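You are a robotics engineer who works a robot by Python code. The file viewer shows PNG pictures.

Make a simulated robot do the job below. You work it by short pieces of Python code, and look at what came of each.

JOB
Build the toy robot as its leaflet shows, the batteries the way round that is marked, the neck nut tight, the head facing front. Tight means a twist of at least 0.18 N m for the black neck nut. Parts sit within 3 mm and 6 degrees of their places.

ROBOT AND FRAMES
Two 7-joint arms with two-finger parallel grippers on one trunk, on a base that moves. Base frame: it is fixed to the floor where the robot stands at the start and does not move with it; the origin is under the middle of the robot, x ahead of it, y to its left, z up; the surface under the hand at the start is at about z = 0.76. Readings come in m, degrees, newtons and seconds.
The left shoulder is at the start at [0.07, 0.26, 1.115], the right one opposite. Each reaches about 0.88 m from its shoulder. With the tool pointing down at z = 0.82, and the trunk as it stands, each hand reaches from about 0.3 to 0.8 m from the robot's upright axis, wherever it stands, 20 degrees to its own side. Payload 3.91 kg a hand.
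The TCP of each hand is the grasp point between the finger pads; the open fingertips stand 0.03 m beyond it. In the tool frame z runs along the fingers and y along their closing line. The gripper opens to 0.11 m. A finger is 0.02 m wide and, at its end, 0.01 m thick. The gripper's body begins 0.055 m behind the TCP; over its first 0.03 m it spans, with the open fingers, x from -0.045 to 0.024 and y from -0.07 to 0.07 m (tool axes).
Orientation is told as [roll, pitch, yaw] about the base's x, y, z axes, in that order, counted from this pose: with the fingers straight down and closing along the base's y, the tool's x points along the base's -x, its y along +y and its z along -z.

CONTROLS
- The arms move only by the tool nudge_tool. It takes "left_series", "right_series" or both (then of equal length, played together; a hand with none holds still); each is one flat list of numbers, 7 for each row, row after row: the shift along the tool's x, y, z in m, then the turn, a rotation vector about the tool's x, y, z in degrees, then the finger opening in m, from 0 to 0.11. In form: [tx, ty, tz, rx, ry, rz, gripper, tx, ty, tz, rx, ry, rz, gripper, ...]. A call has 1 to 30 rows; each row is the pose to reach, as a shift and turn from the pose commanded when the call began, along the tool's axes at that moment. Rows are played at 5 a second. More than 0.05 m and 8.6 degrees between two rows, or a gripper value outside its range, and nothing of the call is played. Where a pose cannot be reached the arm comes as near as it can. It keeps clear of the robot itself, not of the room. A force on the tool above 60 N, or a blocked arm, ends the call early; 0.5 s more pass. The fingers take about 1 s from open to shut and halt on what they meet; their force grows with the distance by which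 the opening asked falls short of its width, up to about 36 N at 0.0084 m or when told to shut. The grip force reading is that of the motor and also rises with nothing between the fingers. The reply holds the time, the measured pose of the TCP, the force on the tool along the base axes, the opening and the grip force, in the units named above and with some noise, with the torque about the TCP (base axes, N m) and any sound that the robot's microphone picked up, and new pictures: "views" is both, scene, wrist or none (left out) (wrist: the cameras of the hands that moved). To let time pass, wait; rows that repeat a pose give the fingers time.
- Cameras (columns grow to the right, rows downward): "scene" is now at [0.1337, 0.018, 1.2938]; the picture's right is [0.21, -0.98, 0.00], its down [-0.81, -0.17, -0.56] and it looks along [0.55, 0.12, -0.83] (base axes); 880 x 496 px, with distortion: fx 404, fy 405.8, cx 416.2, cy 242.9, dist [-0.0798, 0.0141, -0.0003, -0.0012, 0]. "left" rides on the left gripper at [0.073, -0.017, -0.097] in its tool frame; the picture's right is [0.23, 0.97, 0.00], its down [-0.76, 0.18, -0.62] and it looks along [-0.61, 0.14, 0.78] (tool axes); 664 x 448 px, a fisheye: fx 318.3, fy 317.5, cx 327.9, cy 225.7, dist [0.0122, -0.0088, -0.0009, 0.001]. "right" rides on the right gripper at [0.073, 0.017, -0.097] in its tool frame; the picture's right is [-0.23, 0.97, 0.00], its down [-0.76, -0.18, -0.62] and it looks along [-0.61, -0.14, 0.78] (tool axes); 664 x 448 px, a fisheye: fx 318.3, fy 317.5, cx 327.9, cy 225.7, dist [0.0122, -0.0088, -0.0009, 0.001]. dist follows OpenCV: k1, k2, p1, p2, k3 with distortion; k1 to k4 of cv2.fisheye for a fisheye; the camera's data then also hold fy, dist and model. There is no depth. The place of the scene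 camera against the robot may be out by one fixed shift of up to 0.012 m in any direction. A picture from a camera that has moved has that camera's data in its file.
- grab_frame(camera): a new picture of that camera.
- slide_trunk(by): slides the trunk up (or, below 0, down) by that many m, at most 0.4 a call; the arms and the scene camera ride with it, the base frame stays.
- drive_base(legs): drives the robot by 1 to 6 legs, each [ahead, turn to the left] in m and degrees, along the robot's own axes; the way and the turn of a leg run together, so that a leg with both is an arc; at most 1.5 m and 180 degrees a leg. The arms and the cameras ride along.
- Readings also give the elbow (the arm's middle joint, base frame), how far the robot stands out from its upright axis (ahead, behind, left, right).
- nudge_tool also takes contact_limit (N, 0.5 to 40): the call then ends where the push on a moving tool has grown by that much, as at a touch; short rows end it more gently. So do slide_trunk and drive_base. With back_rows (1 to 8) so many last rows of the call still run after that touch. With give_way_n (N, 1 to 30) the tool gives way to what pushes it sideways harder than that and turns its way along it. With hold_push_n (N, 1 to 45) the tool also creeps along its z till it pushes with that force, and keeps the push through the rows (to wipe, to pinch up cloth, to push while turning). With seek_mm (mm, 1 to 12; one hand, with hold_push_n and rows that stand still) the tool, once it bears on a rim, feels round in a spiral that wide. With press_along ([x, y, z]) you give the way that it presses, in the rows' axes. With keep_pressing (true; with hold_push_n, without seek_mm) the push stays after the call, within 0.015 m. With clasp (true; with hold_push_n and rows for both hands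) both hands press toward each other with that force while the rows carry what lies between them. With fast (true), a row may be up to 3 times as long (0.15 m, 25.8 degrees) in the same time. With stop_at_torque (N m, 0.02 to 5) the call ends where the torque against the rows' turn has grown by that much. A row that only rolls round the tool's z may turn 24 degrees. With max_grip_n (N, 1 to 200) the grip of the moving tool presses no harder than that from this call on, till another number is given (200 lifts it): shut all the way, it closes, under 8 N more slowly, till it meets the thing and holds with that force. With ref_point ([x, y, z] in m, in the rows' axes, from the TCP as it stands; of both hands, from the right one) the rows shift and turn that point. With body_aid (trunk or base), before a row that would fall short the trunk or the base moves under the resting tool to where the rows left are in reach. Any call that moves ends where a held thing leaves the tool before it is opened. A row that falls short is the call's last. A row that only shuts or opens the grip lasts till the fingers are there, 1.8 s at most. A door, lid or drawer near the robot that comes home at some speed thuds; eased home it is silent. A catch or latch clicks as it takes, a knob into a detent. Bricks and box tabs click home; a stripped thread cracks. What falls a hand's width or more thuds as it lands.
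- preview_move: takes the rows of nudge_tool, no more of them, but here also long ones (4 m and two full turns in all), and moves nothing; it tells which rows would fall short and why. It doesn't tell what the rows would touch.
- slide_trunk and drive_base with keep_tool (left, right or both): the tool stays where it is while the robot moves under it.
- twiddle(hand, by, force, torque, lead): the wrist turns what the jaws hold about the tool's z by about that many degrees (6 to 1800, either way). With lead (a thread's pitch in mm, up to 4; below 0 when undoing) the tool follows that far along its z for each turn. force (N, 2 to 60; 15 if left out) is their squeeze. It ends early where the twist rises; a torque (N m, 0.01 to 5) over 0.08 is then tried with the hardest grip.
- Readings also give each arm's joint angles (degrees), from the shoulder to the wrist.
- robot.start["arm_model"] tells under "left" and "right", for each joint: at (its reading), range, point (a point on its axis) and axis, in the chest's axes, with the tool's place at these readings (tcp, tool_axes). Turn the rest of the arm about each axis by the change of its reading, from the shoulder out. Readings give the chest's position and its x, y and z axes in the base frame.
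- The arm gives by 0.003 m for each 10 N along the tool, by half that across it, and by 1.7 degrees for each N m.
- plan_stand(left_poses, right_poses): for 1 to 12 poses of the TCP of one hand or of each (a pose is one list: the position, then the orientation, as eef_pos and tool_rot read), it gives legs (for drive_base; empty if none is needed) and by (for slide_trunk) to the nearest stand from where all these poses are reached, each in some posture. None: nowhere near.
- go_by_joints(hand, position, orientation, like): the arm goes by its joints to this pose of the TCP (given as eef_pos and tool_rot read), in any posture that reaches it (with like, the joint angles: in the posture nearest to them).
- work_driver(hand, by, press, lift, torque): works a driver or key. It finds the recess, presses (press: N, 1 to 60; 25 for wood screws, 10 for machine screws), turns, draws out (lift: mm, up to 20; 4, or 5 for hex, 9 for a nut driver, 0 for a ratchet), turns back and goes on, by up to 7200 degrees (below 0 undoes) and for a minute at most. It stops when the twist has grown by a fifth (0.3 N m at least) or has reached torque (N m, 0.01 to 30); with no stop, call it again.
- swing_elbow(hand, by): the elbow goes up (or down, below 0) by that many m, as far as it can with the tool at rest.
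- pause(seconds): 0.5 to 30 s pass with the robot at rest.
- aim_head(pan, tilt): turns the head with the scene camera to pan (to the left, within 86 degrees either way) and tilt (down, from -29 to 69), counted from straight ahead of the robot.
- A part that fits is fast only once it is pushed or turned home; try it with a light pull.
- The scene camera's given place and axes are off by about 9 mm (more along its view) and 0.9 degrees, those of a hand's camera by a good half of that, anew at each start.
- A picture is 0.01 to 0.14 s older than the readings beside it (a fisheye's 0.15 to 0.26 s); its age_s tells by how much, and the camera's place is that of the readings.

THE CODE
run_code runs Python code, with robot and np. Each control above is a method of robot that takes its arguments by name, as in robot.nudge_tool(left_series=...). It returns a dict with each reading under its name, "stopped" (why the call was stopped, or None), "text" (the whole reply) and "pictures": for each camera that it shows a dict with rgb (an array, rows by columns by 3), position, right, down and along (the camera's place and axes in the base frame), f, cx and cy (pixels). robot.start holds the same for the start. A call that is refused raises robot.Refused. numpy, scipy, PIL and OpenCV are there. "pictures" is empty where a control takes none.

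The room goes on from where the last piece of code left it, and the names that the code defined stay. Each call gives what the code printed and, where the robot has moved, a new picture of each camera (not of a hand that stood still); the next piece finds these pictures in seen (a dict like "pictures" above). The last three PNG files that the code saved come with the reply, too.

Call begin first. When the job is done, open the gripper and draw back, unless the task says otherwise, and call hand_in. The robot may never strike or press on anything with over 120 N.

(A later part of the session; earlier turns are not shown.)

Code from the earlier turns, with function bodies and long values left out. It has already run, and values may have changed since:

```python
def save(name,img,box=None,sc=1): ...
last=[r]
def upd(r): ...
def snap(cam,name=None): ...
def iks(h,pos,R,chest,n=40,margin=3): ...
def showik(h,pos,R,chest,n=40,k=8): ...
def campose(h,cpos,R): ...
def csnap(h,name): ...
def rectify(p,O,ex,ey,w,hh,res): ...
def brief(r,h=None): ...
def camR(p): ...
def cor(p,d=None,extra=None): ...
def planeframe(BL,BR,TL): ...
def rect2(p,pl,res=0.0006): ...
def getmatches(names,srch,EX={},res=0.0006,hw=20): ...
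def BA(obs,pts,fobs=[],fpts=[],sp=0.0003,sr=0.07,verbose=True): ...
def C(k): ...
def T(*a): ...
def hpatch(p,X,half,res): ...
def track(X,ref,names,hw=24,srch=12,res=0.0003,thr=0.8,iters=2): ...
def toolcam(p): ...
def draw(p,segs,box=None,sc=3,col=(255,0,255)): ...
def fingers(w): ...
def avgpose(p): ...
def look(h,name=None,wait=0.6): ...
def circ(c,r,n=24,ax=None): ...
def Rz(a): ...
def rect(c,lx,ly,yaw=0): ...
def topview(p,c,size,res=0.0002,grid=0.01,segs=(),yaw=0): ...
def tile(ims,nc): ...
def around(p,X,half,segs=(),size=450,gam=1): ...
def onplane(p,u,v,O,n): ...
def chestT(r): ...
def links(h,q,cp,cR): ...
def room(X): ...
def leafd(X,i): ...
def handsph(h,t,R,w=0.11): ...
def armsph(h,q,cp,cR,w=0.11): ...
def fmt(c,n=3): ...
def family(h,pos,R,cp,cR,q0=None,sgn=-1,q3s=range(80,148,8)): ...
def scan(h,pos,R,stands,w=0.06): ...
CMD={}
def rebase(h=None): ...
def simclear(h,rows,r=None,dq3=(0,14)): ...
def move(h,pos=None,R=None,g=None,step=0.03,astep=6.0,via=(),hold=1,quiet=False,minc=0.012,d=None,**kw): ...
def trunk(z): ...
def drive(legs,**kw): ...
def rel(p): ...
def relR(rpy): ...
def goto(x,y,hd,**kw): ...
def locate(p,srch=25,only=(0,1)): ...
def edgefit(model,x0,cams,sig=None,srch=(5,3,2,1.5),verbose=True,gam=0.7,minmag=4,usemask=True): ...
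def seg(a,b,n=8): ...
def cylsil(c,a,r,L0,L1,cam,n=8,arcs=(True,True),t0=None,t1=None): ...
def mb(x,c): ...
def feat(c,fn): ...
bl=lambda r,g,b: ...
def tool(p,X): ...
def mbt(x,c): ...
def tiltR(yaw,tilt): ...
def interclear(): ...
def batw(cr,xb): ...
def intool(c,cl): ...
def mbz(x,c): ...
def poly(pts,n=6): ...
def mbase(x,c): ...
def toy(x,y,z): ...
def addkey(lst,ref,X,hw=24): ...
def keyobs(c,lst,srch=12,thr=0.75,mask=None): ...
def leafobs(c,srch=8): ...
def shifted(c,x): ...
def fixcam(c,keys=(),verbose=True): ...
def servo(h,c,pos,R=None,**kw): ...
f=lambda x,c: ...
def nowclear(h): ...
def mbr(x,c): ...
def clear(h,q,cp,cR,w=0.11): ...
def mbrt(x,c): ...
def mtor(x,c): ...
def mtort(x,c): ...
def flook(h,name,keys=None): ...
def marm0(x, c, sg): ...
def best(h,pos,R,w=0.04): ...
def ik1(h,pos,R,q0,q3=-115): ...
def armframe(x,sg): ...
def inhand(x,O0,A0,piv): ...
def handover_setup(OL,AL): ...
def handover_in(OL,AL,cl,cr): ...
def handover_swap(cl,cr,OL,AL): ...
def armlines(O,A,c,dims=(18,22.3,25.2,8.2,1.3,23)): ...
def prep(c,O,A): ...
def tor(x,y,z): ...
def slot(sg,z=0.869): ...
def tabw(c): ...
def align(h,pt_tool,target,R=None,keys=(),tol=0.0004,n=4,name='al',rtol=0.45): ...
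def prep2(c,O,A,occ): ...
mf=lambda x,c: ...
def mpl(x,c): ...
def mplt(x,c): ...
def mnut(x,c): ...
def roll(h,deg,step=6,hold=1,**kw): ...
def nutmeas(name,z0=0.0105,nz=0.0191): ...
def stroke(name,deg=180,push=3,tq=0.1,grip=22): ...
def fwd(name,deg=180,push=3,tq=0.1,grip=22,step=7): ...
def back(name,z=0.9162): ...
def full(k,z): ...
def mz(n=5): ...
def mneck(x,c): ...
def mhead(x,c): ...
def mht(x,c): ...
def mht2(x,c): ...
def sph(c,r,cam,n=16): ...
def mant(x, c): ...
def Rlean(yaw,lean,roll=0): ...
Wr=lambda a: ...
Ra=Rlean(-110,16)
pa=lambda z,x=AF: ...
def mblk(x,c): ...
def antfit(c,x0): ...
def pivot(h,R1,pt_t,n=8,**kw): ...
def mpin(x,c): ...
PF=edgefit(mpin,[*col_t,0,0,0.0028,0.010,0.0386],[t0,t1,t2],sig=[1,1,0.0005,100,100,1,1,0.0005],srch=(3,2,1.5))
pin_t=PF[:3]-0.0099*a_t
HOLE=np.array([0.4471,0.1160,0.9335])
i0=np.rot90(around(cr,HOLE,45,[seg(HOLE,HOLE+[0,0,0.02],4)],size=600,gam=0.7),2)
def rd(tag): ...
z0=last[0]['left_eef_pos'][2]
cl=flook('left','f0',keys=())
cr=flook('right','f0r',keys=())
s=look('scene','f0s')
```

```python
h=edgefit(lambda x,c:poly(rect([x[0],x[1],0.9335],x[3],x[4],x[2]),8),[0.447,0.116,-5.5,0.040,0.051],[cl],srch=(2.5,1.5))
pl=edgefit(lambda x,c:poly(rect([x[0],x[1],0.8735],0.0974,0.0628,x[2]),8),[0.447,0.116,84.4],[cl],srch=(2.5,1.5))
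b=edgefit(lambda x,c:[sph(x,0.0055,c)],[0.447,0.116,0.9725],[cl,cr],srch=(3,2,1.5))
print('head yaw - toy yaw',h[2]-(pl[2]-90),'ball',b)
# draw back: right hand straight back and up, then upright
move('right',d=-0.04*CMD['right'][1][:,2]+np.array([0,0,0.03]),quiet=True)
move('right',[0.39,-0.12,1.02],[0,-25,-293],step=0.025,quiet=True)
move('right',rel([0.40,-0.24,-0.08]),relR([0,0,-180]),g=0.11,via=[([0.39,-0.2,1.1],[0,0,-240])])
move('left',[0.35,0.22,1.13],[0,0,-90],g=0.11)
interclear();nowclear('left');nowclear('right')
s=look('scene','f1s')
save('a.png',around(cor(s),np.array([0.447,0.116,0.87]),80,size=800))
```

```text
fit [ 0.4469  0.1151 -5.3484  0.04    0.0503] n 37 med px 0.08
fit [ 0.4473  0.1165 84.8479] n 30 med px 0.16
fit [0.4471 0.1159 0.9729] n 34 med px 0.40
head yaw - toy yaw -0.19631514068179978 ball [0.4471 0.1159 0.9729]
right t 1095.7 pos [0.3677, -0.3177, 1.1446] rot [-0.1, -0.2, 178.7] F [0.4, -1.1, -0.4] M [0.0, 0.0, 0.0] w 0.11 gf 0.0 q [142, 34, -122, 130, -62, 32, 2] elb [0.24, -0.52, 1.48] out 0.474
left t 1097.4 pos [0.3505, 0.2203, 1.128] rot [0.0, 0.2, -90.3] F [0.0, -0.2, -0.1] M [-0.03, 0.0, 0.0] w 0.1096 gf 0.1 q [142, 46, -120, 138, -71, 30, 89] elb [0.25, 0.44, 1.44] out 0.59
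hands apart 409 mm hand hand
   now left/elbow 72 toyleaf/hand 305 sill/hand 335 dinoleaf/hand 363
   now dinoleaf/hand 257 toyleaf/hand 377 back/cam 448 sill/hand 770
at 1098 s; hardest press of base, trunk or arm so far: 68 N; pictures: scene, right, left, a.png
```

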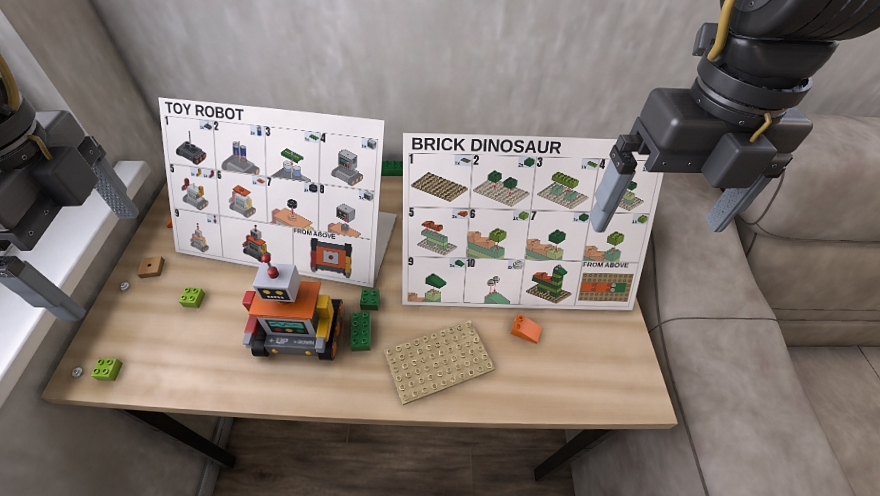

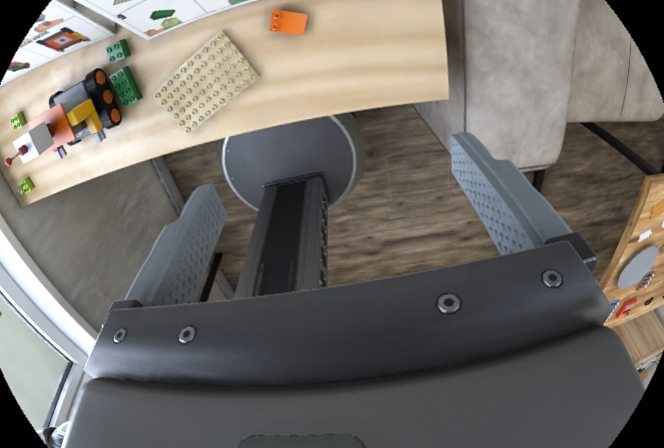

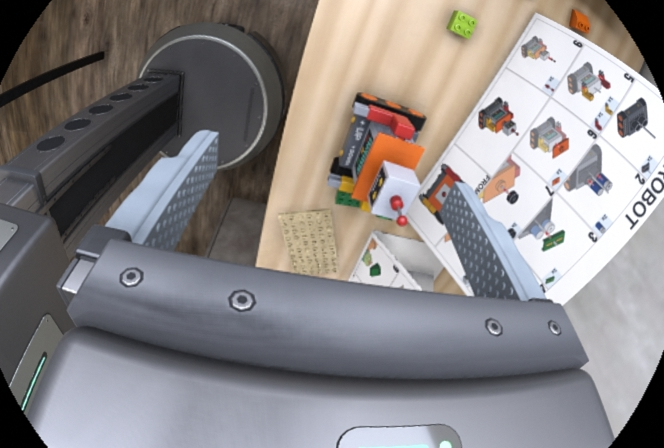

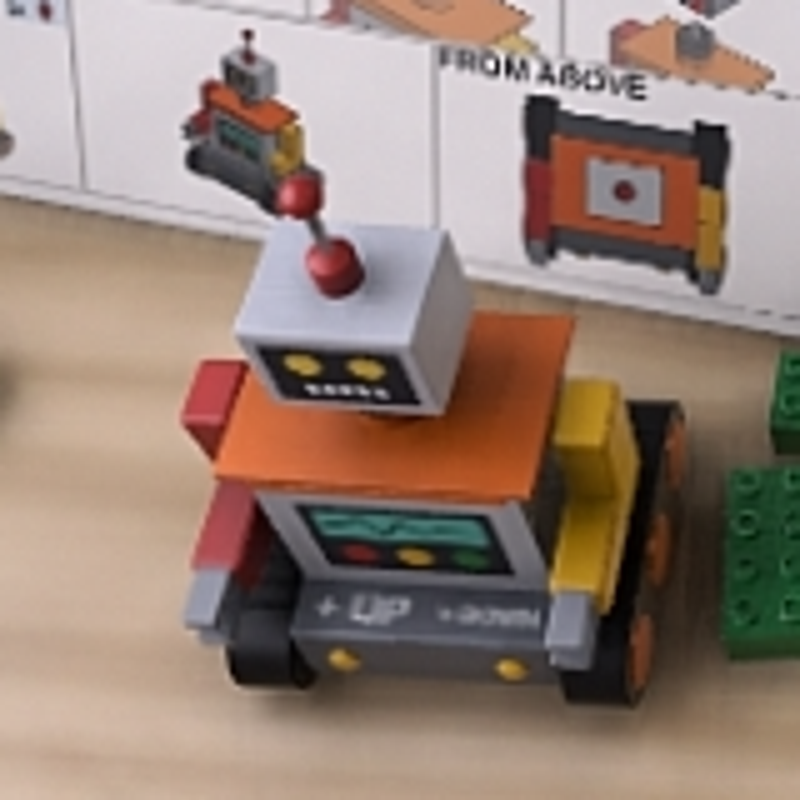

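```python
a=topview(C('s0'),[0.5,0.05,0.77],1.0,res=0.0013,grid=0.1);b=topview(cor(s),[0.5,0.05,0.77],1.0,res=0.0013,grid=0.1)
save('a.png',tile([a[150:600],b[150:600]],1),sc=1.3)
print(last[0]['hardest press of base, trunk or arm so far'],last[0]['stops so far'])
```

```text
68 N 1
at 1098 s; hardest press of base, trunk or arm so far: 68 N; pictures: a.png
```

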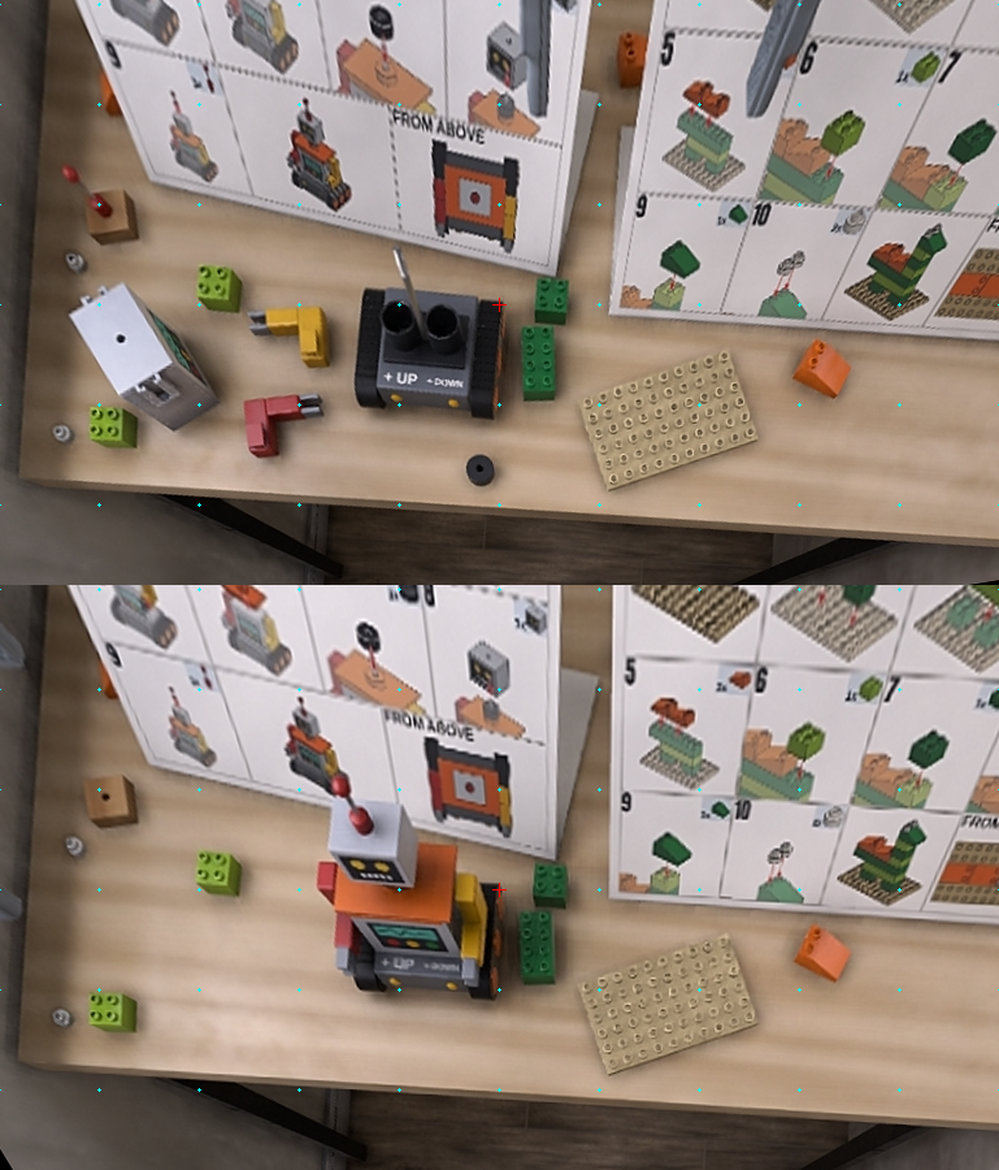

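Request:
hand_in()

```text
Handed in.
```

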